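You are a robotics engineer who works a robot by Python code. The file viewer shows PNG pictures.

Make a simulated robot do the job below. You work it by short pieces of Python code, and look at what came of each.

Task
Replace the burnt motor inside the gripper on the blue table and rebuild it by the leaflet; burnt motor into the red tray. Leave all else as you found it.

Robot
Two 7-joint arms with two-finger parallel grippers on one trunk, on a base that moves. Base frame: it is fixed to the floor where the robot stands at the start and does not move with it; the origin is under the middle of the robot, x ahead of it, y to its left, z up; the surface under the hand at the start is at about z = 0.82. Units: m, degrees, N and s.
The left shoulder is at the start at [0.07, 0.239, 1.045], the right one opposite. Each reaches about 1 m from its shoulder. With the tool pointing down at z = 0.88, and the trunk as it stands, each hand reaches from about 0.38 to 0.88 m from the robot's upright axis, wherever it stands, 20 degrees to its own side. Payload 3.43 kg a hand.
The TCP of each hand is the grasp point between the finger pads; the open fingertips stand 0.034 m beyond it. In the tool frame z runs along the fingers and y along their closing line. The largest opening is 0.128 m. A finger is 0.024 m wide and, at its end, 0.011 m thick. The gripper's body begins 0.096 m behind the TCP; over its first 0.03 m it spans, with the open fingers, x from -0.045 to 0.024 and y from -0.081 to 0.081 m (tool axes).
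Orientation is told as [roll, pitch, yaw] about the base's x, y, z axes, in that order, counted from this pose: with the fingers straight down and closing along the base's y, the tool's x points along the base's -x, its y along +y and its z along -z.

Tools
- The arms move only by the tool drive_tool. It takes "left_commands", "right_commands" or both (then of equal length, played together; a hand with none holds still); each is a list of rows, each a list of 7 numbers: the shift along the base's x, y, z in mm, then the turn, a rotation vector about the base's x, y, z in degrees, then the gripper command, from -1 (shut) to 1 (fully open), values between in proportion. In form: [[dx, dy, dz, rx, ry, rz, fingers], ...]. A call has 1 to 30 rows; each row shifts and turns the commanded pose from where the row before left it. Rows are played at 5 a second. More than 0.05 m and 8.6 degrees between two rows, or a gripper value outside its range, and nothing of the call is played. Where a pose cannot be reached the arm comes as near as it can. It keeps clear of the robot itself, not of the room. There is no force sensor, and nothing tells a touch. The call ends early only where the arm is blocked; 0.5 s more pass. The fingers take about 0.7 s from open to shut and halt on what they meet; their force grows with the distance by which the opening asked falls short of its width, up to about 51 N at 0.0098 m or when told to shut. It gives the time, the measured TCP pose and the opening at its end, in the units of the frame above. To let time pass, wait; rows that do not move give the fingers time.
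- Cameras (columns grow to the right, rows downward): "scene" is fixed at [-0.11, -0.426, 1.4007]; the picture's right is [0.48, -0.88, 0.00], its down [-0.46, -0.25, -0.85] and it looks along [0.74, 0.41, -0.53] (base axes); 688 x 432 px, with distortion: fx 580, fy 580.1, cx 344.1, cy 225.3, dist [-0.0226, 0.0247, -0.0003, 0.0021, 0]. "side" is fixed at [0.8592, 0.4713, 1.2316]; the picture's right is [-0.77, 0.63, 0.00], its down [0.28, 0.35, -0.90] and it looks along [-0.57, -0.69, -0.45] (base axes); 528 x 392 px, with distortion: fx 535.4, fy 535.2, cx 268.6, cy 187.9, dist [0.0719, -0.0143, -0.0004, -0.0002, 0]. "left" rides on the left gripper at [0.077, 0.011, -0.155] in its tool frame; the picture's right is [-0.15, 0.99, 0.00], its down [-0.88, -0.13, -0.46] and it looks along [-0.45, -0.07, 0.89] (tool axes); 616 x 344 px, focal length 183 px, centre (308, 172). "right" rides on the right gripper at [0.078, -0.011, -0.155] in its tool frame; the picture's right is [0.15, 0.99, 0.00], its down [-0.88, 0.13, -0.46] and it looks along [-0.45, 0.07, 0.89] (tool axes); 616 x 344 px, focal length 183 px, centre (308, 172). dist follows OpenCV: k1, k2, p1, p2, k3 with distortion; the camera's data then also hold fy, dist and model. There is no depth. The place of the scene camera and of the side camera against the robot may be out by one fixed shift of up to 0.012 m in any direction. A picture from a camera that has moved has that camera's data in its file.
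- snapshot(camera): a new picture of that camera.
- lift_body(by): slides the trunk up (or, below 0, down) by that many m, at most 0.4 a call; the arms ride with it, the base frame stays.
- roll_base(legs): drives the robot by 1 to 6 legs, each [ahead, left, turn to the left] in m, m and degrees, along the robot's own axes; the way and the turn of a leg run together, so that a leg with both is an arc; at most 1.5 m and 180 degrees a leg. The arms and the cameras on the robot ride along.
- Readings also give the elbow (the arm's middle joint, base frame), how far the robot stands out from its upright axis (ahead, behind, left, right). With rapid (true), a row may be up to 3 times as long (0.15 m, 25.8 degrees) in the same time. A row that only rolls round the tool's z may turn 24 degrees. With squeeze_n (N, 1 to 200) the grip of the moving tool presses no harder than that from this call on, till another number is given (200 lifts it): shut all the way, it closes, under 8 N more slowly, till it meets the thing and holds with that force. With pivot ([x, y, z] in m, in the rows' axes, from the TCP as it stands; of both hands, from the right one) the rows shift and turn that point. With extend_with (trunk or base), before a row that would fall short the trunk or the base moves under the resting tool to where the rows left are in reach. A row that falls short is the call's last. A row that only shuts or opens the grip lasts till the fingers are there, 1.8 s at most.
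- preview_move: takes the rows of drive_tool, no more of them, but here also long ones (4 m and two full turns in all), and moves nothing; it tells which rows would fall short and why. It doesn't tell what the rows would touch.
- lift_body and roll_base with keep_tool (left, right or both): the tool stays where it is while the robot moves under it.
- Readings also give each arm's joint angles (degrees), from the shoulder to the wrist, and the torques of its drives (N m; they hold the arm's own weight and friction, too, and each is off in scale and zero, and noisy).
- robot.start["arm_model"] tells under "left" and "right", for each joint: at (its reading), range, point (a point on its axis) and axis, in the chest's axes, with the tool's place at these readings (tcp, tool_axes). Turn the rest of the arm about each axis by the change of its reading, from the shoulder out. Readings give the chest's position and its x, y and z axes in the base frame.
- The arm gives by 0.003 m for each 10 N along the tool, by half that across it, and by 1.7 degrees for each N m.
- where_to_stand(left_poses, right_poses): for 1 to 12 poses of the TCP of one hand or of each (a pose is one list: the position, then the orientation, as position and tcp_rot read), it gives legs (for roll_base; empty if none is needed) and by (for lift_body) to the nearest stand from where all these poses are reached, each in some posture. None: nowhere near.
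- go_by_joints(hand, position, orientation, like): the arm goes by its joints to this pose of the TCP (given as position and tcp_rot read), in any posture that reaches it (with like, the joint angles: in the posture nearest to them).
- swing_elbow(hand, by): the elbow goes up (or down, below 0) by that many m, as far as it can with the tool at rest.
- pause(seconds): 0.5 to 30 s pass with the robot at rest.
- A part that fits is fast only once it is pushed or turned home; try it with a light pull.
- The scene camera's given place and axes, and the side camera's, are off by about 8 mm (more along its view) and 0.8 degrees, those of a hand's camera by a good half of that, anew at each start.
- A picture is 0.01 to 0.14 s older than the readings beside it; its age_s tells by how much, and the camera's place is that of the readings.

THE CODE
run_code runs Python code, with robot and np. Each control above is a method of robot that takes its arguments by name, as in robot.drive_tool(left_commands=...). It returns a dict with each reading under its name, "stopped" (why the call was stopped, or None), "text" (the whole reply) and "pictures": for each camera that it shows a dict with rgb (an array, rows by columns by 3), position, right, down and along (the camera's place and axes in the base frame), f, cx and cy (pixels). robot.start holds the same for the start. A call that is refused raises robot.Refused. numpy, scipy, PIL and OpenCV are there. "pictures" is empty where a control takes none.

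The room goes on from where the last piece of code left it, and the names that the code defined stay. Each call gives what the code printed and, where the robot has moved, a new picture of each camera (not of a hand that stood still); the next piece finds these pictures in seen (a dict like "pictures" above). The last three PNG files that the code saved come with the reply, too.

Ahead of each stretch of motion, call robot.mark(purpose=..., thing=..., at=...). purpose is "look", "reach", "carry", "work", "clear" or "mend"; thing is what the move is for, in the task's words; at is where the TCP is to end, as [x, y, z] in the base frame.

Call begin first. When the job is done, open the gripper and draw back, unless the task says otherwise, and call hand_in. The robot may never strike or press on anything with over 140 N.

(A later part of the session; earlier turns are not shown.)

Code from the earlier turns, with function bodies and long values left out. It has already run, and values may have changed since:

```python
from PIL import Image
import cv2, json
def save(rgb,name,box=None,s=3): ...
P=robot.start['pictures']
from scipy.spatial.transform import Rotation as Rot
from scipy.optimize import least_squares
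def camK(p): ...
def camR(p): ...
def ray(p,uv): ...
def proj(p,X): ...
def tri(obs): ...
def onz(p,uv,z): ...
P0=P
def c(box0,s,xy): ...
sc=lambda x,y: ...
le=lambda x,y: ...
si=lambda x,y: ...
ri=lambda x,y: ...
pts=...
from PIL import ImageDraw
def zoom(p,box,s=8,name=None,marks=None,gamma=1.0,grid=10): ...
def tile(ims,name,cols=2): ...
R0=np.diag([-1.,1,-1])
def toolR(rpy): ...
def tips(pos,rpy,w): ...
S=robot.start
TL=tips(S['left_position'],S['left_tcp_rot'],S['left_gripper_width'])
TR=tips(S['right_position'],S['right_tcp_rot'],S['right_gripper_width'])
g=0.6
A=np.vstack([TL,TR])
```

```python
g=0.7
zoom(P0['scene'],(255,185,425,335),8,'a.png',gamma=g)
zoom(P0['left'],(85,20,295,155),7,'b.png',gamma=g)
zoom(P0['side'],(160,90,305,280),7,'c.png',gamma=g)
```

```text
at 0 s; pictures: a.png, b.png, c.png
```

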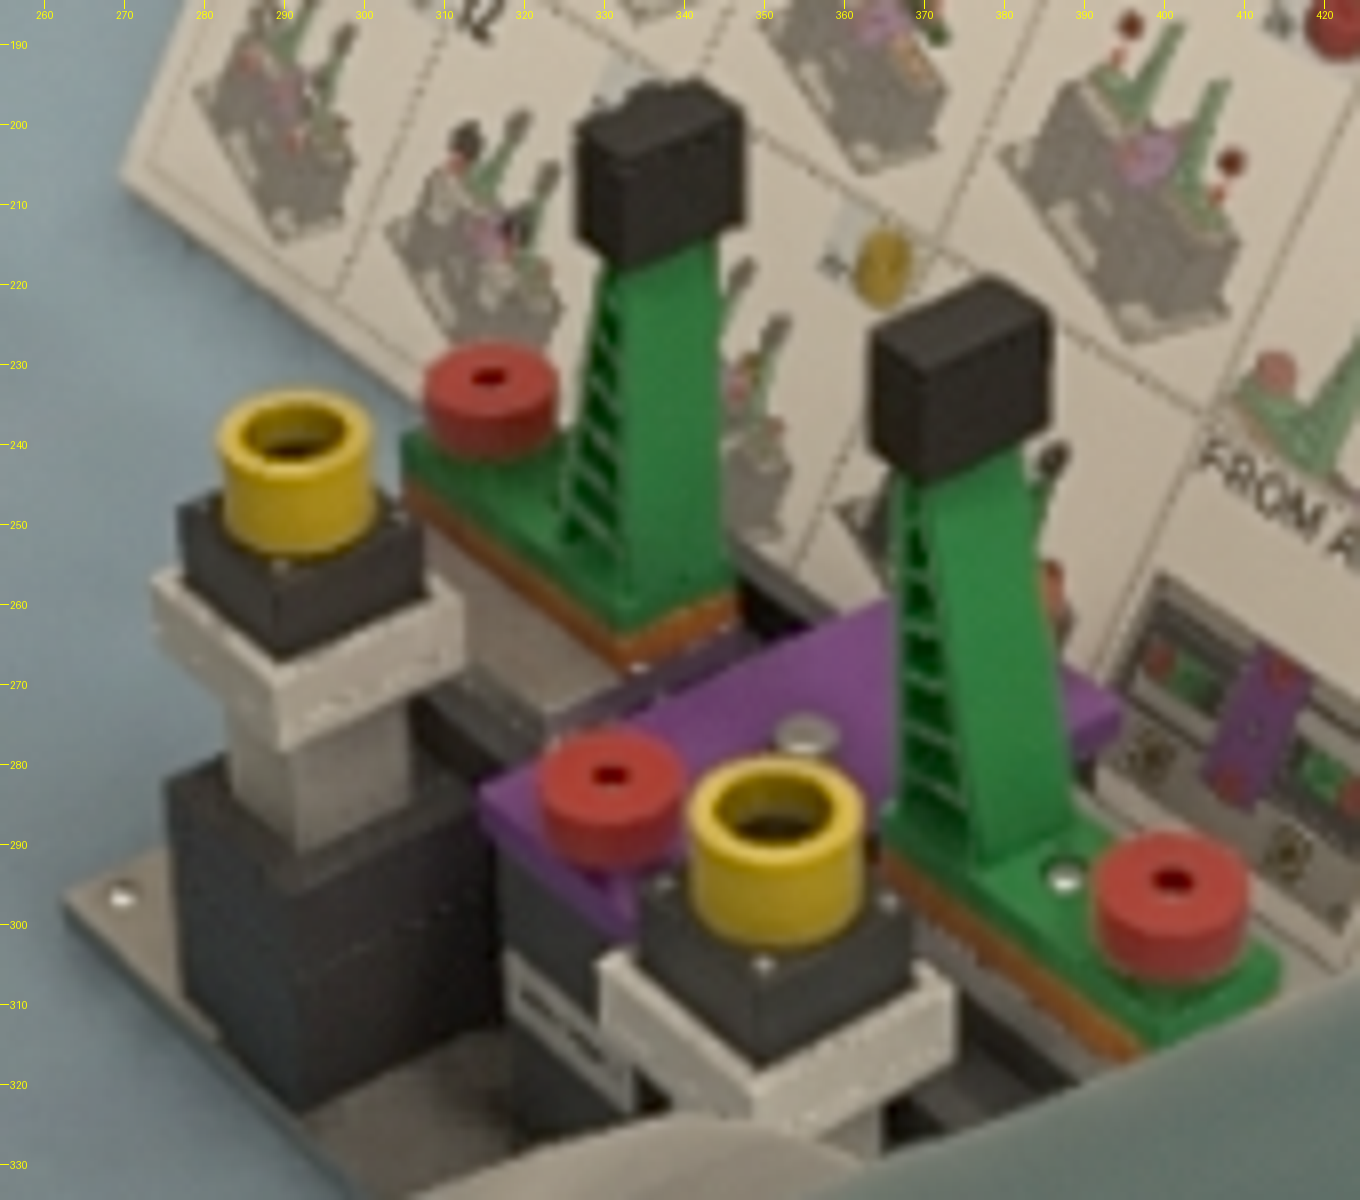

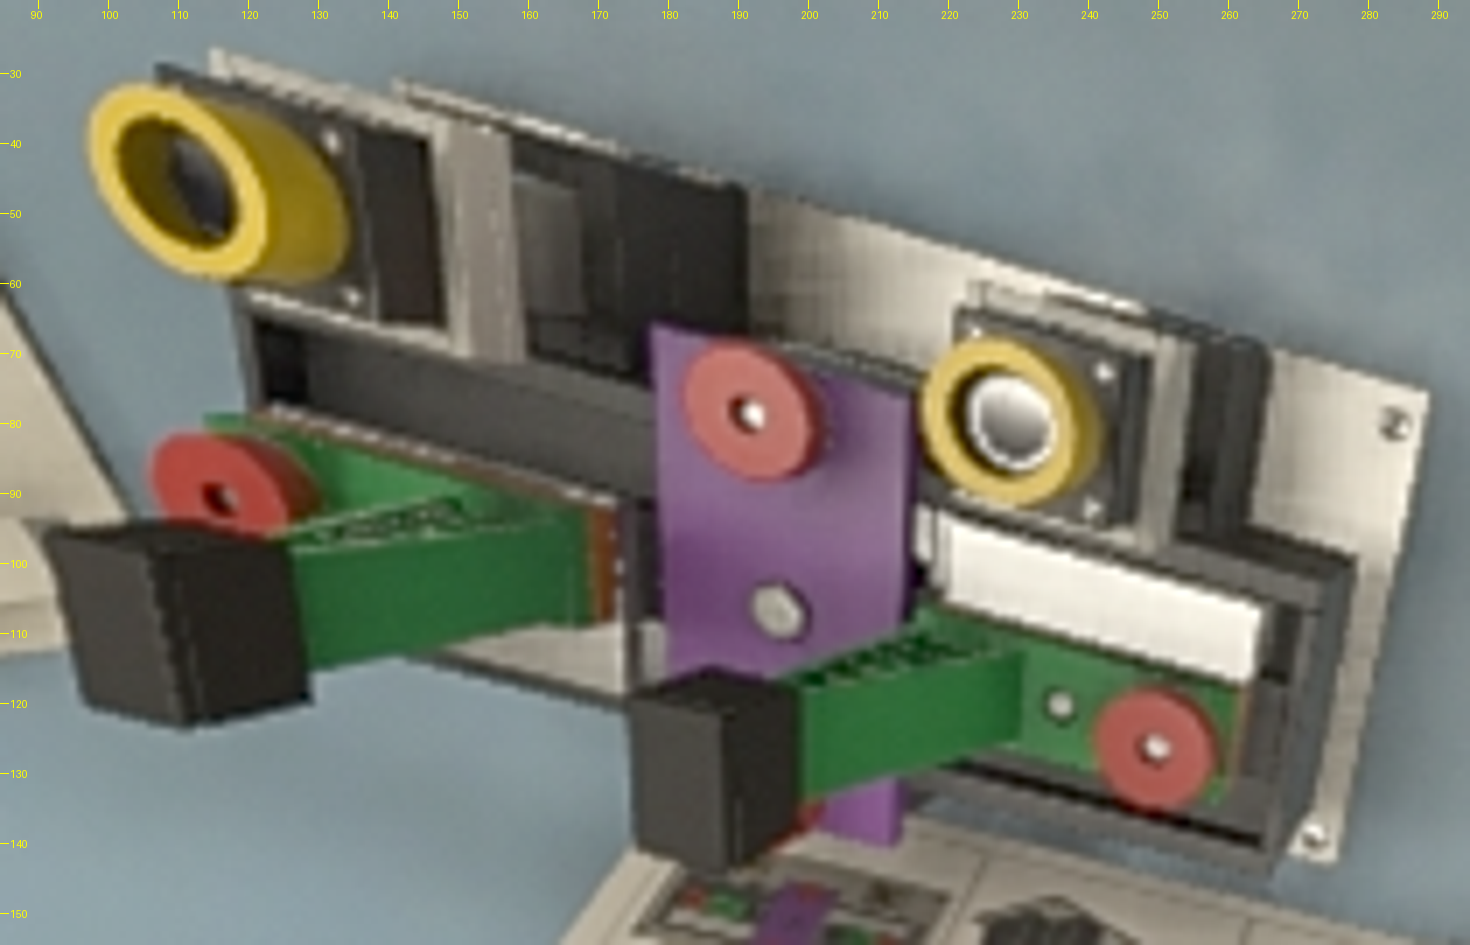

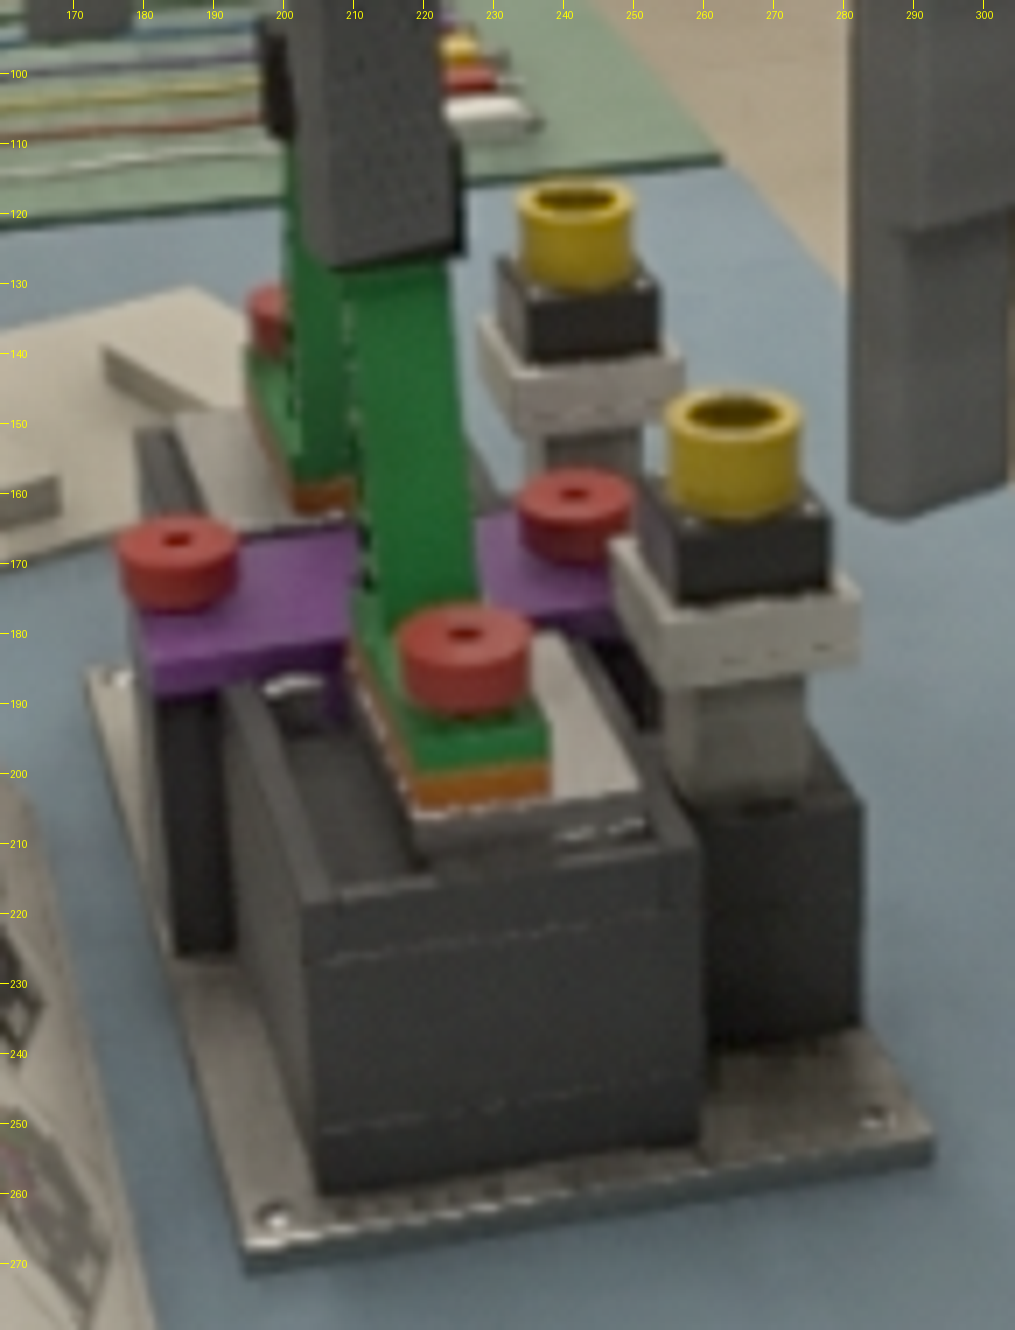

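```python
VIEWS={}  # id -> (camname, picdict)
for k in P0: VIEWS[k+'0']=(k,P0[k])
OBS=[] # (view, point, u, v, sigma)
KNOWN={}
def ob(view,pt,uv,s=0.6): OBS.append((view,pt,uv[0],uv[1],s))
def zc(box0,s): return lambda x,y:(box0[0]+x/s-0.5,box0[1]+y/s-0.5)
a=zc((255,185),8); b=zc((85,20),7); cc=zc((160,90),7); r=zc((320,50),6); r2=zc((110,0),5); l2=zc((0,0),3.5); s2=zc((0,30),3.5); sc2=zc((250,50),4)
for n,xy in dict(nutN=(611,774),nutL=(490,376),nutR=(1173,879),yelL=(295,432),yelR=(775,806),shaft=(805,735),plNL=(62,900),scNL=(122,897),brNL=(481,792),brFR=(1122,703),pinR=(1065,876),lfBL=(120,175),
                 cL1=(281,566),cL2=(400,514),cR1=(765,963),cR2=(888,900),cR3=(665,882)).items(): ob('scene0',n,a(*xy))
for n,xy in dict(nutN=(747,411),nutL=(1153,749),nutR=(215,496),yelL=(997,421),yelR=(177,181),shaft=(778,610),plNL=(1429,391),scNL=(1395,423),plFL=(1337,860),scFL=(1314,836),brNL=(908,393),brNR=(649,322),brFL=(893,845),pinL=(1060,705),plNR=(390,78),lfBR=(635,850),
                 cL1=(976,332),cL4=(1104,371),cL3=(1093,508),cR3=(332,141),cR4=(354,295)).items(): ob('left0',n,b(*xy))
for n,xy in dict(nutN=(575,494),nutF=(177,539),nutL=(466,633),yelL=(734,412),yelR=(574,198),plNL=(935,1131),scNL=(877,1116),plFL=(245,1250),scFL=(276,1216),plFR=(86,668),scFR=(110,678),brFL=(150,666),matNL=(193,287)).items():
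    if n!='matNL': ob('side0',n,cc(*xy))
for n,xy in dict(nutN=(852,553),nutF=(592,807),nutR=(481,524),yelL=(1260,705),yelR=(875,378),plNR=(428,100),scNR=(428,149),plFR=(136,514),scFR=(167,505),brNR=(768,464),brFR=(488,748),pinR=(531,558),cR1=(822,279),cR2=(722,386),cL1=(1203,608),cL2=(1103,692),lfBR=(250,657)).items(): ob('right0',n,r(*xy))
for n,xy in dict(matNR=(530,9),matNL=(1046,118),matFL=(970,615),matFR=(557,547),newtop=(206,803)).items(): ob('right0',n,r2(*xy))
ob('left0','matNL',l2(205,56),0.8); ob('left0','matFR',l2(167,412),1.0); ob('left0','lfBL',l2(1287,612),0.8); ob('left0','lfTR',l2(212,1052),0.8)
ob('side0','matFR',s2(430,411),0.8); ob('side0','matNR',s2(657,354),0.8); ob('side0','matFL',s2(552,492),0.8); ob('side0','lfTR',s2(103,50),0.8)
ob('scene0','lfTL',sc2(316,38),0.8)
def tipin(pos,rpy,w,sx,sy): return np.array(pos)+toolR(rpy)@np.array([sx*0.0113,sy*w/2,0.034])
for h in('left','right'):
    for sx in(-1,1):
        for sy in(-1,1): KNOWN[f'{h}0_{sx}_{sy}']=tipin(S[h+'_position'],S[h+'_tcp_rot'],S[h+'_gripper_width'],sx,sy)
ob('left0','left0_-1_-1',(257.3,173.5),.4);ob('left0','left0_1_-1',(252.3,156.4),.4);ob('left0','left0_-1_1',(367.6,159.7),.4);ob('left0','left0_1_1',(367.6,140.4),.4)
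ob('right0','right0_-1_-1',(246.6,156.0),.4);ob('right0','right0_1_-1',(246.2,135.7),.4);ob('right0','right0_-1_1',(360.5,169.8),.4);ob('right0','right0_1_1',(365.5,151.7),.4)
ob('scene0','left0_-1_1',(241.3,146.8));ob('scene0','left0_1_1',(232.5,152.3),1);ob('scene0','left0_1_-1',(305,170.3))
ob('scene0','right0_-1_1',(459,261.5));ob('scene0','right0_1_1',(452.6,271.6))
ob('side0','right0_-1_-1',(125.5,78.8));ob('side0','right0_1_-1',(138.4,76.4));ob('side0','right0_-1_1',(163,95.3),1);ob('side0','left0_-1_-1',(207,127.8));ob('side0','left0_1_-1',(223.5,123.8));ob('side0','left0_-1_1',(280.8,161.3))
CAMS=['scene','side','left','right']
CORR={k:np.zeros(6) for k in CAMS}
def fix(p,cam,corr=None):
    x=CORR[cam] if corr is None else corr
    R=camR(p); q=dict(p); R2=Rot.from_rotvec(x[3:6]).as_matrix()@R
    q['position']=np.array(p['position'])+R.T@x[:3]; q['right'],q['down'],q['along']=R2
    return q
PTS={}
def fproj(p,X):
    Y=(X-p['position'])@np.array([p['right'],p['down'],p['along']]).T
    x=Y[:,0]/Y[:,2];y=Y[:,1]/Y[:,2]
    if 'dist' in p:
        k1,k2,p1,p2,k3=p['dist'];r2=x*x+y*y;f=1+k1*r2+k2*r2*r2+k3*r2**3
        x,y=x*f+2*p1*x*y+p2*(r2+2*x*x),y*f+p1*(r2+2*y*y)+2*p2*x*y
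    return np.c_[p['f']*x+p['cx'],p.get('fy',p['f'])*y+p['cy']]
def BA(extra=None,verbose=True,thr=1.5):
    from collections import Counter
    cnt=Counter(o[1] for o in OBS)
    obs=[o for o in OBS if o[1] in KNOWN or cnt[o[1]]>1]
    names=sorted({o[1] for o in obs if o[1] not in KNOWN}); idx={n:i for i,n in enumerate(names)}
    X0=np.array([tri([(fix(VIEWS[o[0]][1],VIEWS[o[0]][0]),o[2:4]) for o in obs if o[1]==n])[0] for n in names])
    vs=sorted({o[0] for o in obs}); byv={v:[o for o in obs if o[0]==v] for v in vs}
    def res(x,full=False):
        X=x[24:].reshape(-1,3); out=[];inf=[]
        for v in vs:
            cam,p=VIEWS[v]; i=CAMS.index(cam); q=fix(p,cam,x[6*i:6*i+6]); oo=byv[v]
            XX=np.array([KNOWN[o[1]] if o[1] in KNOWN else X[idx[o[1]]] for o in oo])
            e=fproj(q,XX)-np.array([o[2:4] for o in oo]); out.append((e/np.array([[o[4]] for o in oo])).ravel())
            if full: inf+=[(v,o[1],ee.round(1)) for o,ee in zip(oo,e)]
        if full: return inf
        for i,cam in enumerate(CAMS):
            st,sr=(0.010,0.012) if i<2 else (0.004,0.007)
            out.append(x[6*i:6*i+6]/np.array([st,st,st*1.3,sr,sr,sr]))
        if extra: out.append(np.array(extra({n:X[i] for n,i in idx.items()})))
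        return np.concatenate(out)
    s=least_squares(res,np.r_[np.concatenate([CORR[k] for k in CAMS]),X0.ravel()],loss='soft_l1',x_scale=0.001)
    for i,k in enumerate(CAMS): CORR[k]=s.x[6*i:6*i+6].copy()
    for n,i in idx.items(): PTS[n]=s.x[24+3*i:27+3*i].copy()
    if verbose:
        for k in CAMS: print(k,(CORR[k][:3]*1000).round(1),np.degrees(CORR[k][3:]).round(2))
        inf=res(s.x,True); print('rms',np.sqrt(np.mean([e[2]**2 for e in inf])))
        for e in inf:
            if np.abs(e[2]).max()>thr: print('  big',e)
    return s
s=BA()
for n in PTS: print(n,PTS[n])
```

```text
scene [ 6.   6.7 -9.9] [ 0.62  0.1  -0.46]
side [11.2 -4.6  9.5] [ 0.07  0.23 -0.25]
left [-2.  -1.7 -0.8] [ 0.07 -0.09  0.47]
right [0.1 1.4 6.5] [ 0.31 -0.57 -0.65]
rms 0.9267529162306075
  big ('left0', 'lfBR', array([  0., -12.]))
brFL [ 0.5132 -0.1343  0.8985]
brFR [ 0.4822 -0.186   0.9092]
brNL [ 0.4179 -0.0933  0.8996]
brNR [ 0.3993 -0.1419  0.9007]
cL1 [ 0.4127 -0.0587  0.9395]
cL2 [ 0.4347 -0.0691  0.9403]
cR1 [ 0.3604 -0.1805  0.9395]
cR2 [ 0.3821 -0.1905  0.9397]
cR3 [ 0.3697 -0.1585  0.9401]
lfBL [0.6584 0.1559 0.829 ]
lfBR [ 0.4933 -0.231   0.8431]
lfTR [ 0.6339 -0.2805  1.0847]
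matFL [ 0.4408 -0.3508  0.8235]
matFR [ 0.4376 -0.5007  0.8212]
matNL [ 0.2931 -0.3475  0.8265]
matNR [ 0.2891 -0.4972  0.8216]
nutF [ 0.4937 -0.1542  0.9141]
nutL [ 0.4927 -0.0517  0.9301]
nutN [ 0.417  -0.1205  0.9139]
nutR [ 0.4183 -0.223   0.9303]
pinR [ 0.4281 -0.1998  0.9152]
plFL [ 0.5543 -0.042   0.8249]
plFR [ 0.4539 -0.2747  0.8262]
plNL [0.4302 0.0111 0.8261]
plNR [ 0.331  -0.2231  0.8289]
scFL [ 0.5448 -0.0465  0.8261]
scFR [ 0.4508 -0.266   0.8259]
scNL [0.4362 0.0008 0.8267]
shaft [ 0.4557 -0.1373  0.9024]
yelL [ 0.4279 -0.053   0.9565]
yelR [ 0.3756 -0.1745  0.9565]
at 0 s; pictures: none, as the robot has not moved
```

```python
OBS[:]=[o for o in OBS if o[1] not in('lfBR',) and not(o[1]=='brFR' and o[0]=='right0')]
def extra(X):
    e=[]
    def same(ns,sig):
        z=np.array([X[n][2] for n in ns if n in X]); e.extend((z-z.mean())/sig)
    same(['plFL','plFR','plNL','plNR'],0.0005); same(['scFL','scFR','scNL','scNR'],0.0005); same(['matFL','matFR','matNL','matNR'],0.0005)
    same(['nutN','nutF'],0.0003);same(['nutL','nutR'],0.0003);same(['yelL','yelR'],0.0003);same(['cL1','cL2','cR1','cR2','cR3'],0.0003);same(['brFL','brNL','brNR'],0.0005)
    return e
s=BA(extra)
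for n in PTS: print(n,PTS[n])
F={v:fix(p,c_) for v,(c_,p) in VIEWS.items()}
U=PTS['nutL']-PTS['nutR'];U[2]=0;print(np.linalg.norm(U),np.degrees(np.arctan2(U[0],U[1])))
for a_,b_ in(('plNL','plNR'),('plFL','plFR'),('scFL','scFR'),('yelL','yelR')):
    d=PTS[a_]-PTS[b_];print(a_,np.linalg.norm(d),np.degrees(np.arctan2(d[0],d[1])))
d=PTS['nutF']-PTS['nutN'];print(np.linalg.norm(d),np.degrees(np.arctan2(-d[1],d[0])))
# leaflet plane
BL=PTS['lfBL'];TR_=PTS['lfTR']
o,v=ray(F['scene0'],sc2(316,38)); TL_=o+v*(TR_[2]-o[2])/v[2]; print(TL_)
BR=BL+TR_-TL_; print(BR,np.linalg.norm(TR_-TL_),np.linalg.norm(BL-TL_),np.dot(TR_-TL_,BL-TL_))
def rect(p,O,ex,ey,W,H,gamma=1):
    xs,ys=np.meshgrid((np.arange(W)+.5)/W,(np.arange(H)+.5)/H)
    X=O+xs.reshape(-1,1)*ex+ys.reshape(-1,1)*ey
    uv=fproj(p,X).astype(np.float32).reshape(H,W,2)
    im=cv2.remap(np.asarray(p['rgb']),uv[...,0],uv[...,1],cv2.INTER_CUBIC)
    return Image.fromarray((255*(im/255.)**gamma).astype(np.uint8))
for k,n in(('scene0','a'),('left0','b'),('side0','c')):
    rect(F[k],TL_,TR_-TL_,BL-TL_,1400,1050,0.85).save(n+'.png')
```

```text
scene [ 5.2  9.2 -9.7] [ 0.44  0.04 -0.37]
side [11.6 -4.8 10.6] [ 0.09  0.28 -0.4 ]
left [-2.1 -2.6 -1. ] [ 0.34 -0.11  0.41]
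right [0.1 1.3 6.7] [ 0.32 -0.55 -0.62]
rms 0.315872254082052
  big ('right0', 'brNR', array([ 0.1, -1.7]))
brFL [ 0.5135 -0.1338  0.8993]
brFR [ 0.4822 -0.186   0.9092]
brNL [ 0.4183 -0.0932  0.8993]
brNR [ 0.3987 -0.1418  0.8994]
cL1 [ 0.4129 -0.0587  0.9394]
cL2 [ 0.4351 -0.0686  0.9395]
cR1 [ 0.3604 -0.1806  0.9394]
cR2 [ 0.3822 -0.1905  0.9394]
cR3 [ 0.3699 -0.1584  0.9395]
lfBL [0.6594 0.156  0.8294]
lfBR [ 0.4933 -0.231   0.8431]
lfTR [ 0.6332 -0.2806  1.0852]
matFL [ 0.4409 -0.351   0.8231]
matFR [ 0.4378 -0.4997  0.8229]
matNL [ 0.2926 -0.348   0.8232]
matNR [ 0.2896 -0.4967  0.823 ]
nutF [ 0.4936 -0.1544  0.9139]
nutL [ 0.4929 -0.0516  0.9301]
nutN [ 0.4173 -0.1205  0.9138]
nutR [ 0.4185 -0.223   0.93  ]
pinR [ 0.4281 -0.1999  0.9152]
plFL [ 0.555  -0.0414  0.8263]
plFR [ 0.454  -0.275   0.8264]
plNL [0.4309 0.0111 0.8263]
plNR [ 0.331  -0.2231  0.8265]
scFL [ 0.5454 -0.0465  0.8266]
scFR [ 0.4511 -0.266   0.8265]
scNL [0.4368 0.0008 0.8266]
shaft [ 0.4561 -0.1372  0.9022]
yelL [ 0.428  -0.053   0.9562]
yelR [ 0.3757 -0.1744  0.9561]
0.1868022348566428 23.493912860362254
plNL 0.25465565560528025 23.10569999363044
plFL 0.2544635239325502 23.39993276380681
scFL 0.23892269129578667 23.237157803003942
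yelL 0.1321456254618912 23.30478118047585
0.08351030258597894 23.970901816171317
[0.8035 0.1014 1.0852]
[ 0.4892 -0.226   0.8294] 0.41821994336150736 0.29865707383351653 0.003658356623496057
at 0 s; pictures: a.png, b.png, c.png
```

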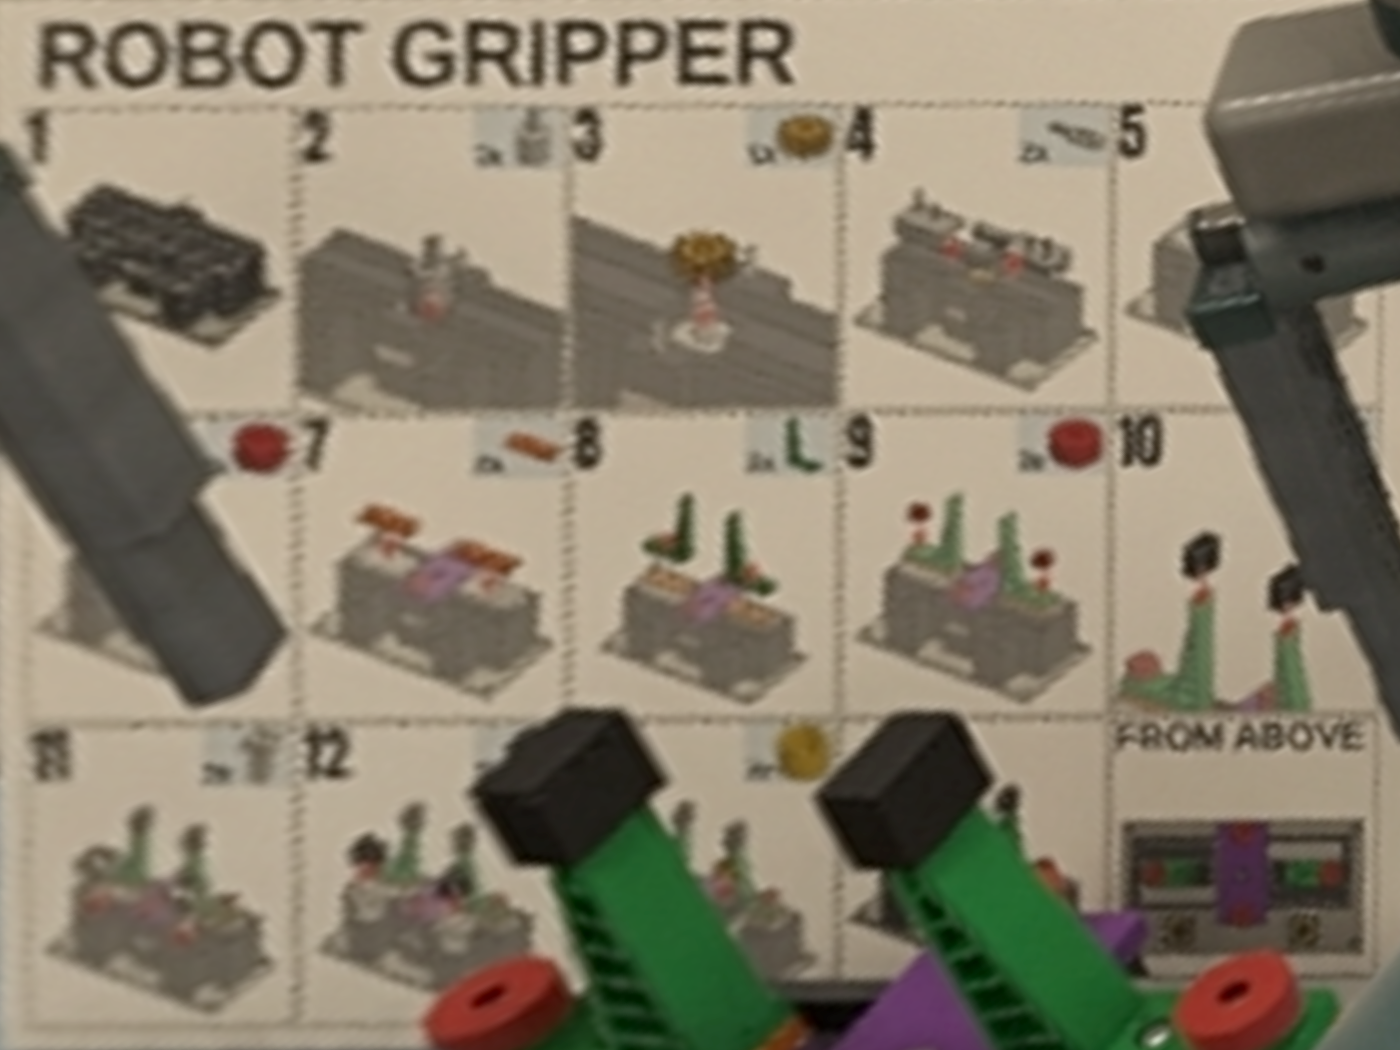

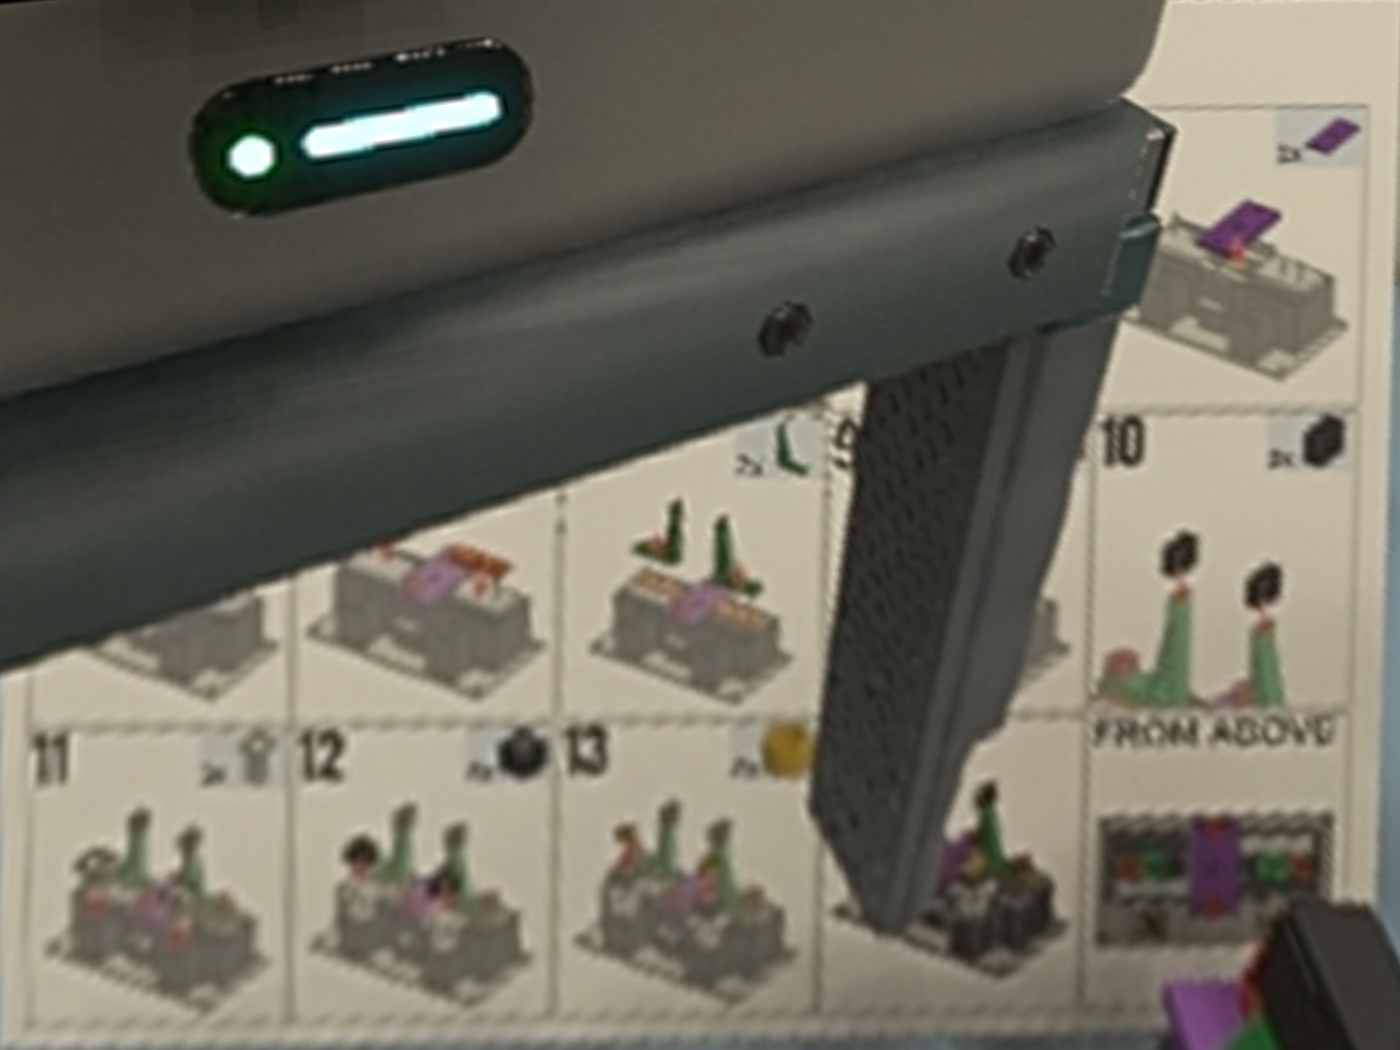

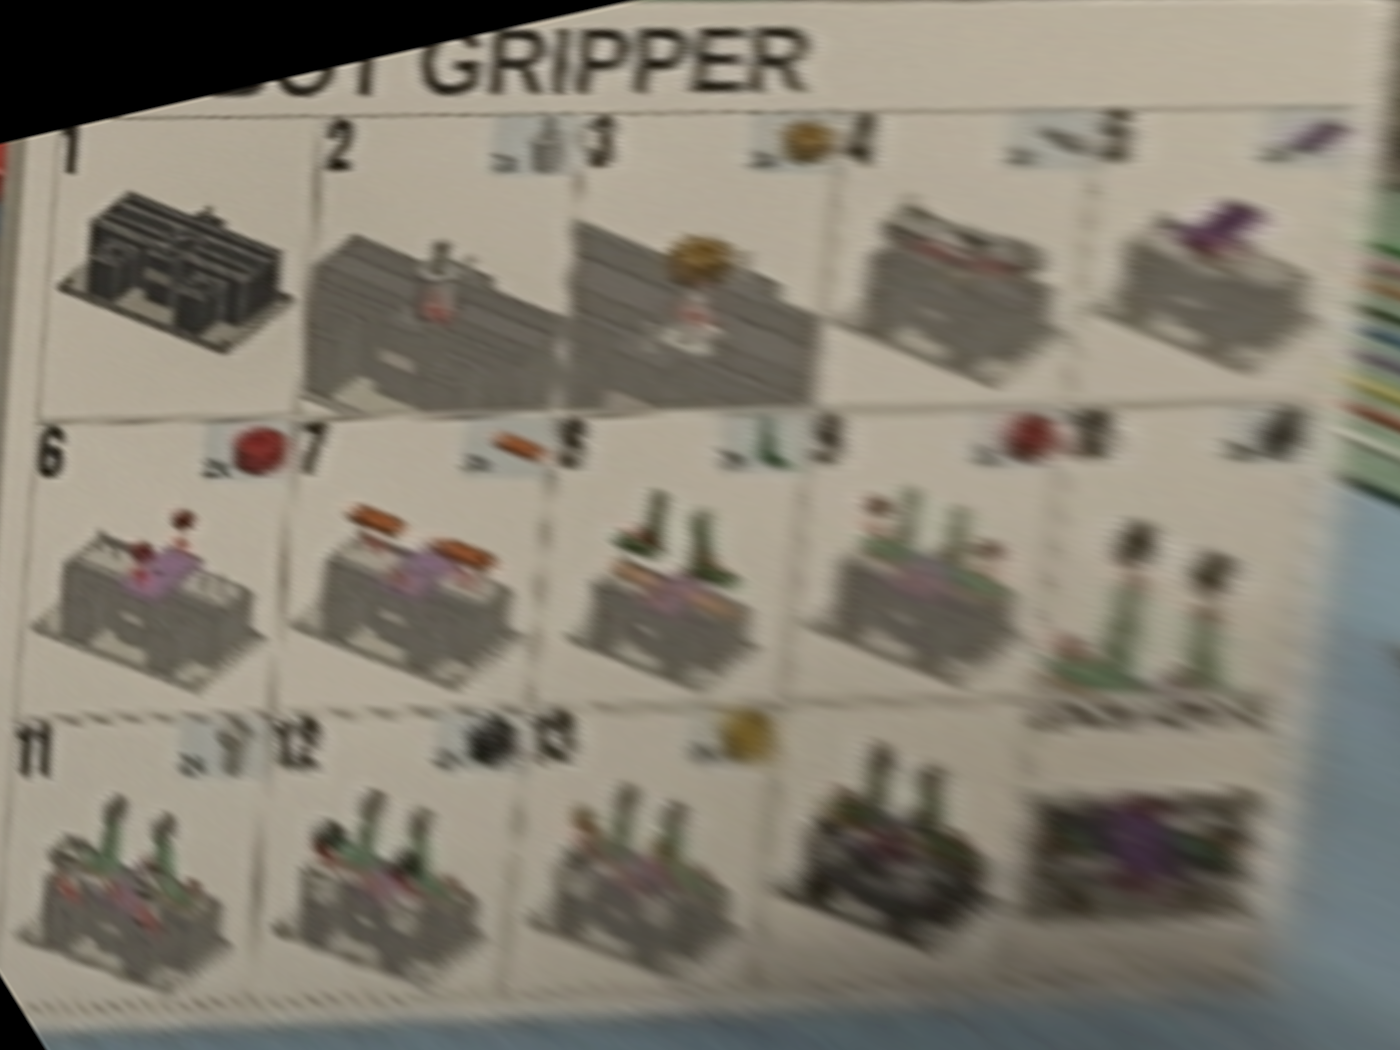

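```python
YAW=-23.3; C=np.array([0.4557,-0.1373,0])
def Rz(d): return Rot.from_euler('z',d,degrees=True).as_matrix()
def toM(X): return (np.array(X)-C)@Rz(YAW)
def frM(m): return C+np.array(m)@Rz(YAW).T
for n in PTS: print(n,(toM(PTS[n])*1000).round(1))
def T(*o):
    X,r_=tri([(F[v],uv) for v,uv in o]); return (toM(X)*1000).round(1),r_
def Z(v,uv,z): return (toM(onz(F[v],uv,z))*1000).round(1)
print('padR top near-right',T(('scene0',a(920,366)),('right0',r(1100,872))))
print('padR top near-right',T(('scene0',a(920,366)),('right0',r(925,722))))
print('padR top far-left',T(('scene0',a(990,275)),('left0',b(182,725))))
print('padR top near-left',T(('scene0',a(868,325)),('left0',b(145,530))))
print('padL top near-right',T(('scene0',a(624,160)),('left0',b(628,690))))
print('padL top near-left',T(('scene0',a(578,122)),('left0',b(720,705))))
print('shim L inner near',Z('scene0',a(622,640),0.907),Z('scene0',a(735,592),0.907))
for n,xy in dict(r1a=(710,210),r1b=(972,262),r1c=(966,336),r1d=(711,287),r2a=(706,481),r2b=(939,521),r2c=(934,581),r2d=(705,541)).items():
    print(n,onz(F['right0'],r2(*xy),0.835))
print('rail',tri([(F['right0'],r2(939,521)),(F['side0'],s2(590,448))]),tri([(F['right0'],r2(705,541)),(F['side0'],s2(490,416))]))
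print('new motor',tri([(F['right0'],r2(206,803)),(F['left0'],(-0.,176))]))
tile([zoom(P0['left'],(0,140,70,200),10,gamma=.7),zoom(P0['right'],(135,125,205,185),10,gamma=.7),zoom(P0['scene'],(475,200,590,280),6,gamma=.7),zoom(P0['side'],(115,120,205,185),8,gamma=.7)],'a.png')
zoom(P0['right'],(335,60,545,235),7,'b.png',gamma=.6)
```

```text
brFL [ 51.7  26.1 899.3]
brFR [ 43.6 -34.3 909.2]
brNL [-51.8  25.7 899.3]
brNR [-50.5 -26.6 899.4]
cL1 [-70.4  55.2 939.4]
cL2 [-46.1  54.9 939.5]
cR1 [-70.4 -77.5 939.4]
cR2 [-46.4 -77.9 939.4]
cR3 [-70.5 -53.3 939.5]
lfBL [ 71.1 350.  829.4]
lfBR [ 71.6 -71.2 843.1]
lfTR [ 219.8  -61.4 1085.2]
matFL [  70.9 -202.1  823.1]
matFR [ 126.9 -340.   822.9]
matNL [ -66.4 -258.1  823.2]
matNR [ -10.4 -395.8  823. ]
nutF [ 41.6  -0.7 913.9]
nutL [  0.3  93.4 930.1]
nutN [-41.9   0.2 913.8]
nutR [ -0.3 -93.4 930. ]
pinR [ -0.5 -68.4 915.2]
plFL [ 53.3 127.4 826.3]
plFR [  52.9 -127.1  826.4]
plNL [-81.5 126.5 826.3]
plNR [ -80.6 -128.1  826.5]
scFL [ 46.4 118.9 826.6]
scFR [  46.7 -120.   826.5]
scNL [-72.  119.4 826.6]
shaft [  0.3   0.2 902.2]
yelL [-58.8  66.5 956.2]
yelR [-58.8 -65.7 956.1]
padR top near-right (array([  -9.9,  -35.9, 1016.7]), [[-2.3, -10.1], [-12.6, -10.8]])
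padR top near-right (array([ -12.8,  -45.8, 1004.8]), [[0.9, 2.1], [2.9, 1.8]])
padR top far-left (array([  11.6,  -32.5, 1008.7]), [[0.1, -0.1], [0.1, -0.1]])
padR top near-left (array([ -15.8,  -32.8, 1008.9]), [[-1.1, 0.9], [-1.0, 1.4]])
padL top near-right (array([ -11.7,   33.9, 1007.9]), [[-0.1, 0.1], [-0.1, 0.2]])
padL top near-left (array([ -12.3,   47.4, 1008.7]), [[-0.8, 0.5], [-0.6, 1.0]])
shim L inner near [-11.4  37.4 907. ] [ 13.5  36.4 907. ]
r1a [ 0.3311 -0.4433  0.835 ]
r1b [ 0.3328 -0.3645  0.835 ]
r1c [ 0.3525 -0.3637  0.835 ]
r1d [ 0.3507 -0.443   0.835 ]
r2a [ 0.4067 -0.4445  0.835 ]
r2b [ 0.4083 -0.3658  0.835 ]
r2c [ 0.4284 -0.3653  0.835 ]
r2d [ 0.4261 -0.4449  0.835 ]
rail (array([ 0.4085, -0.3659,  0.8348]), [[-0.1, 0.1], [0.1, 0.0]]) (array([ 0.4265, -0.4455,  0.8329]), [[-0.0, 0.0], [0.0, 0.0]])
new motor (array([ 0.5277, -0.5991,  0.8821]), [[-0.5, 1.1], [0.3, -0.9]])
at 0 s; pictures: a.png, b.png
```

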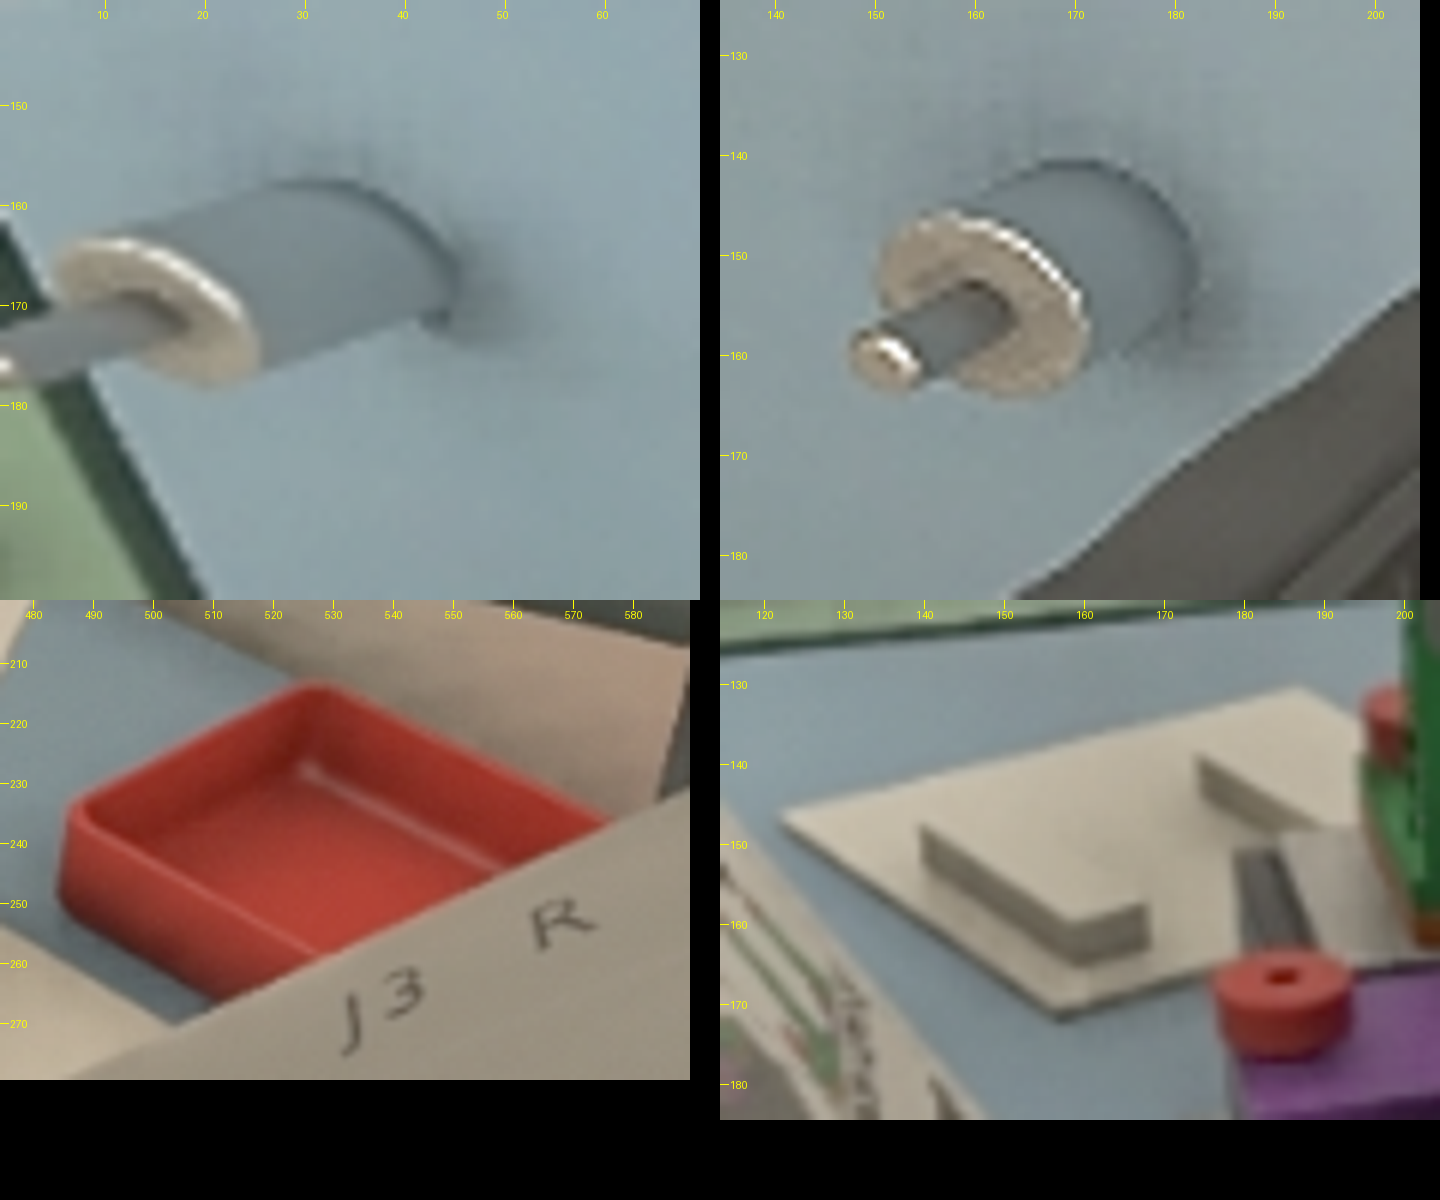

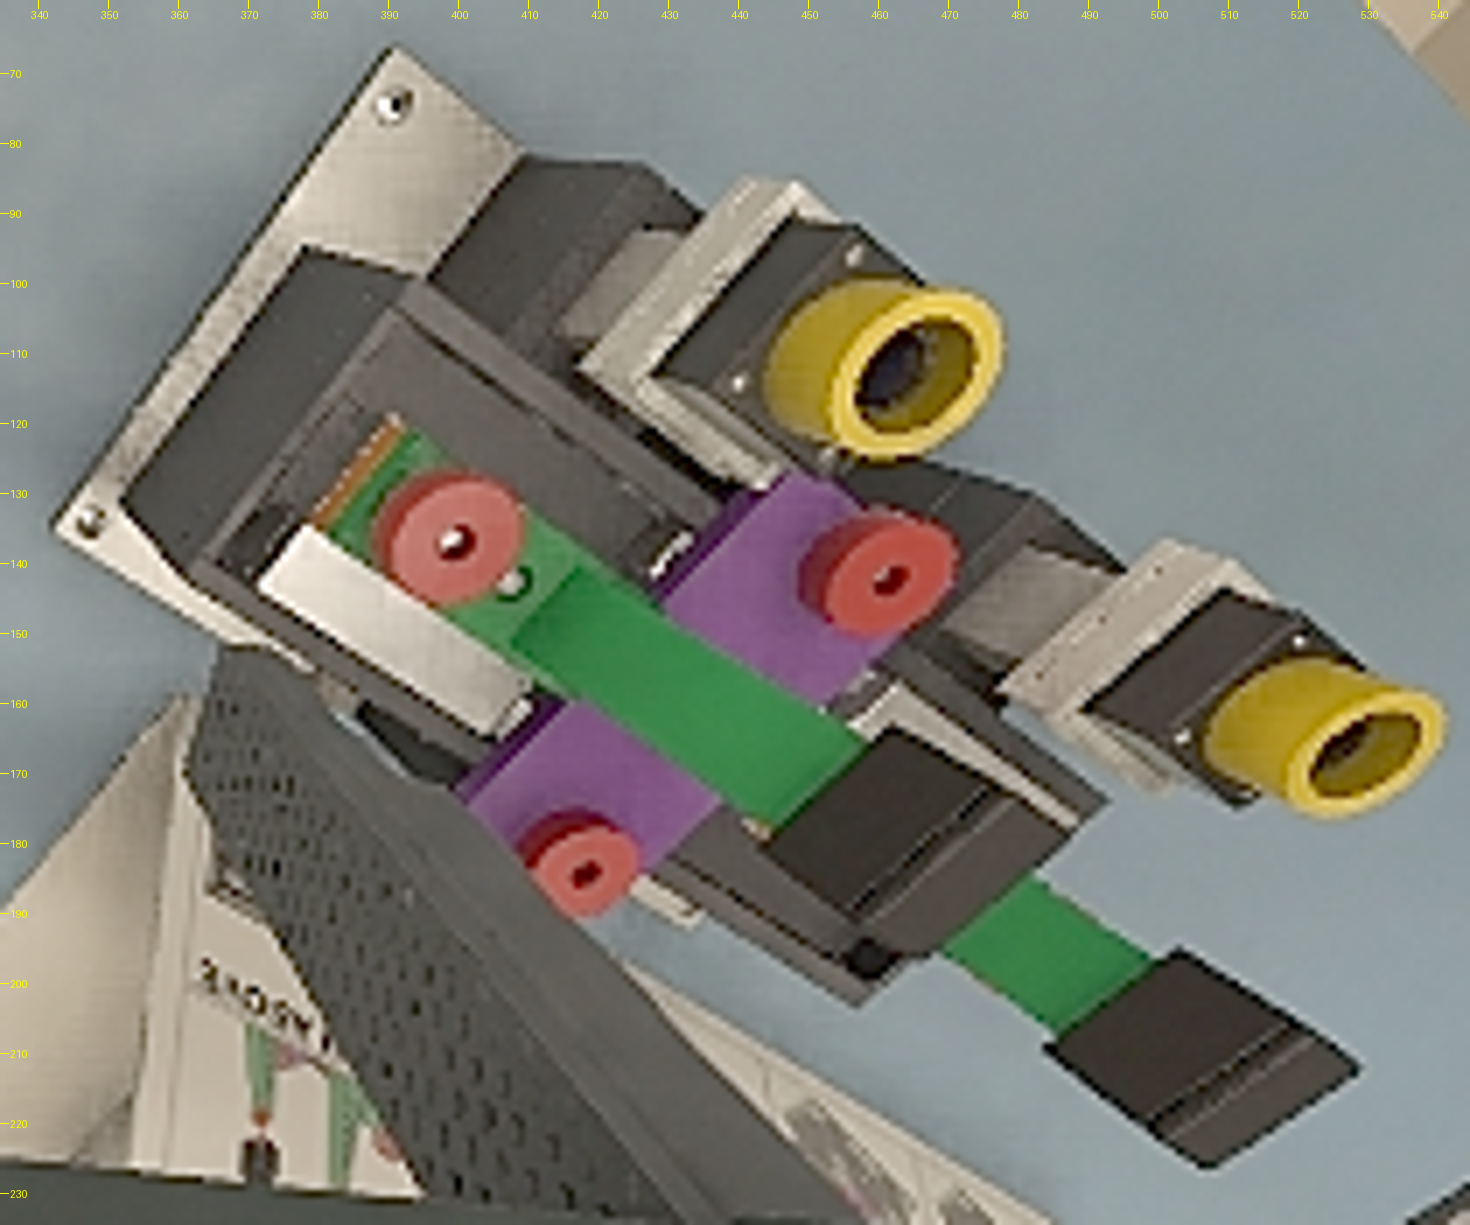

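```python
def circ(c_,r_,n=40): 
    t=np.linspace(0,2*np.pi,n,endpoint=False); return np.array(c_)+r_*np.c_[np.cos(t),np.sin(t),0*t]
# finger profile: rectify on the finger's near face (tool x=+0.012 -> base -x)
pos=np.array(S['left_position']);R=toolR(S['left_tcp_rot'])
def face(p,xs,y0,y1,z0,z1,pos,R,s=6):
    O=pos+R@np.array([xs,y0,z0]);im=rect(p,O,R@np.array([0,y1-y0,0]),R@np.array([0,0,z1-z0]),int(abs(y1-y0)*1000*s),int((z1-z0)*1000*s),0.6)
    d=ImageDraw.Draw(im)
    for y in np.arange(-120,121,10):
        X=(y/1000-y0)/(y1-y0)*im.width; d.line([(X,0),(X,im.height)],fill=(255,255,0),width=1) if y%20==0 else None; d.text((X,0),str(y),fill=(255,0,0))
    for z in np.arange(-140,50,10):
        Y=(z/1000-z0)/(z1-z0)*im.height; d.line([(0,Y),(15,Y)],fill=(255,255,0)); d.text((16,Y-5),str(z),fill=(255,0,0))
    return im
face(F['scene0'],0.012,0.11,-0.11,-0.14,0.045,pos,R).save('a.png')
face(F['side0'],-0.012,-0.11,0.11,-0.14,0.045,pos,R).save('b.png')
m=tri([(F['right0'],(161.0,155.0)),(F['left0'],(15.2,171.0))]);print(m)
m=m[0]
for z,r_ in((m[2],0.017),): 
    mk=np.vstack([circ(m,0.016),circ([m[0],m[1],0.82],0.016),circ([m[0],m[1],0.882],0.0055,16)])
tile([zoom(P0['left'],(0,140,70,200),10,gamma=.7,marks=fproj(F['left0'],mk)),zoom(P0['right'],(135,125,205,185),10,gamma=.7,marks=fproj(F['right0'],mk))],'c.png')
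for uv in((486,234),(527,213),(532,258),(576,236)): print([onz(F['scene0'],uv,z).round(3) for z in(0.85,0.86)])
print(onz(F['scene0'],(485,251),0.82),onz(F['scene0'],(525,228),0.823))
```

```text
(array([ 0.5267, -0.596 ,  0.8618]), [[-0.5, 1.2], [0.3, -1.1]])
[array([ 0.729, -0.249,  0.85 ]), array([ 0.714, -0.252,  0.86 ])]
[array([ 0.832, -0.294,  0.85 ]), array([ 0.815, -0.296,  0.86 ])]
[array([ 0.695, -0.335,  0.85 ]), array([ 0.68 , -0.337,  0.86 ])]
[array([ 0.795, -0.386,  0.85 ]), array([ 0.779, -0.387,  0.86 ])]
[ 0.7222 -0.2528  0.82  ] [ 0.824  -0.2963  0.823 ]
at 0 s; pictures: a.png, b.png, c.png
```

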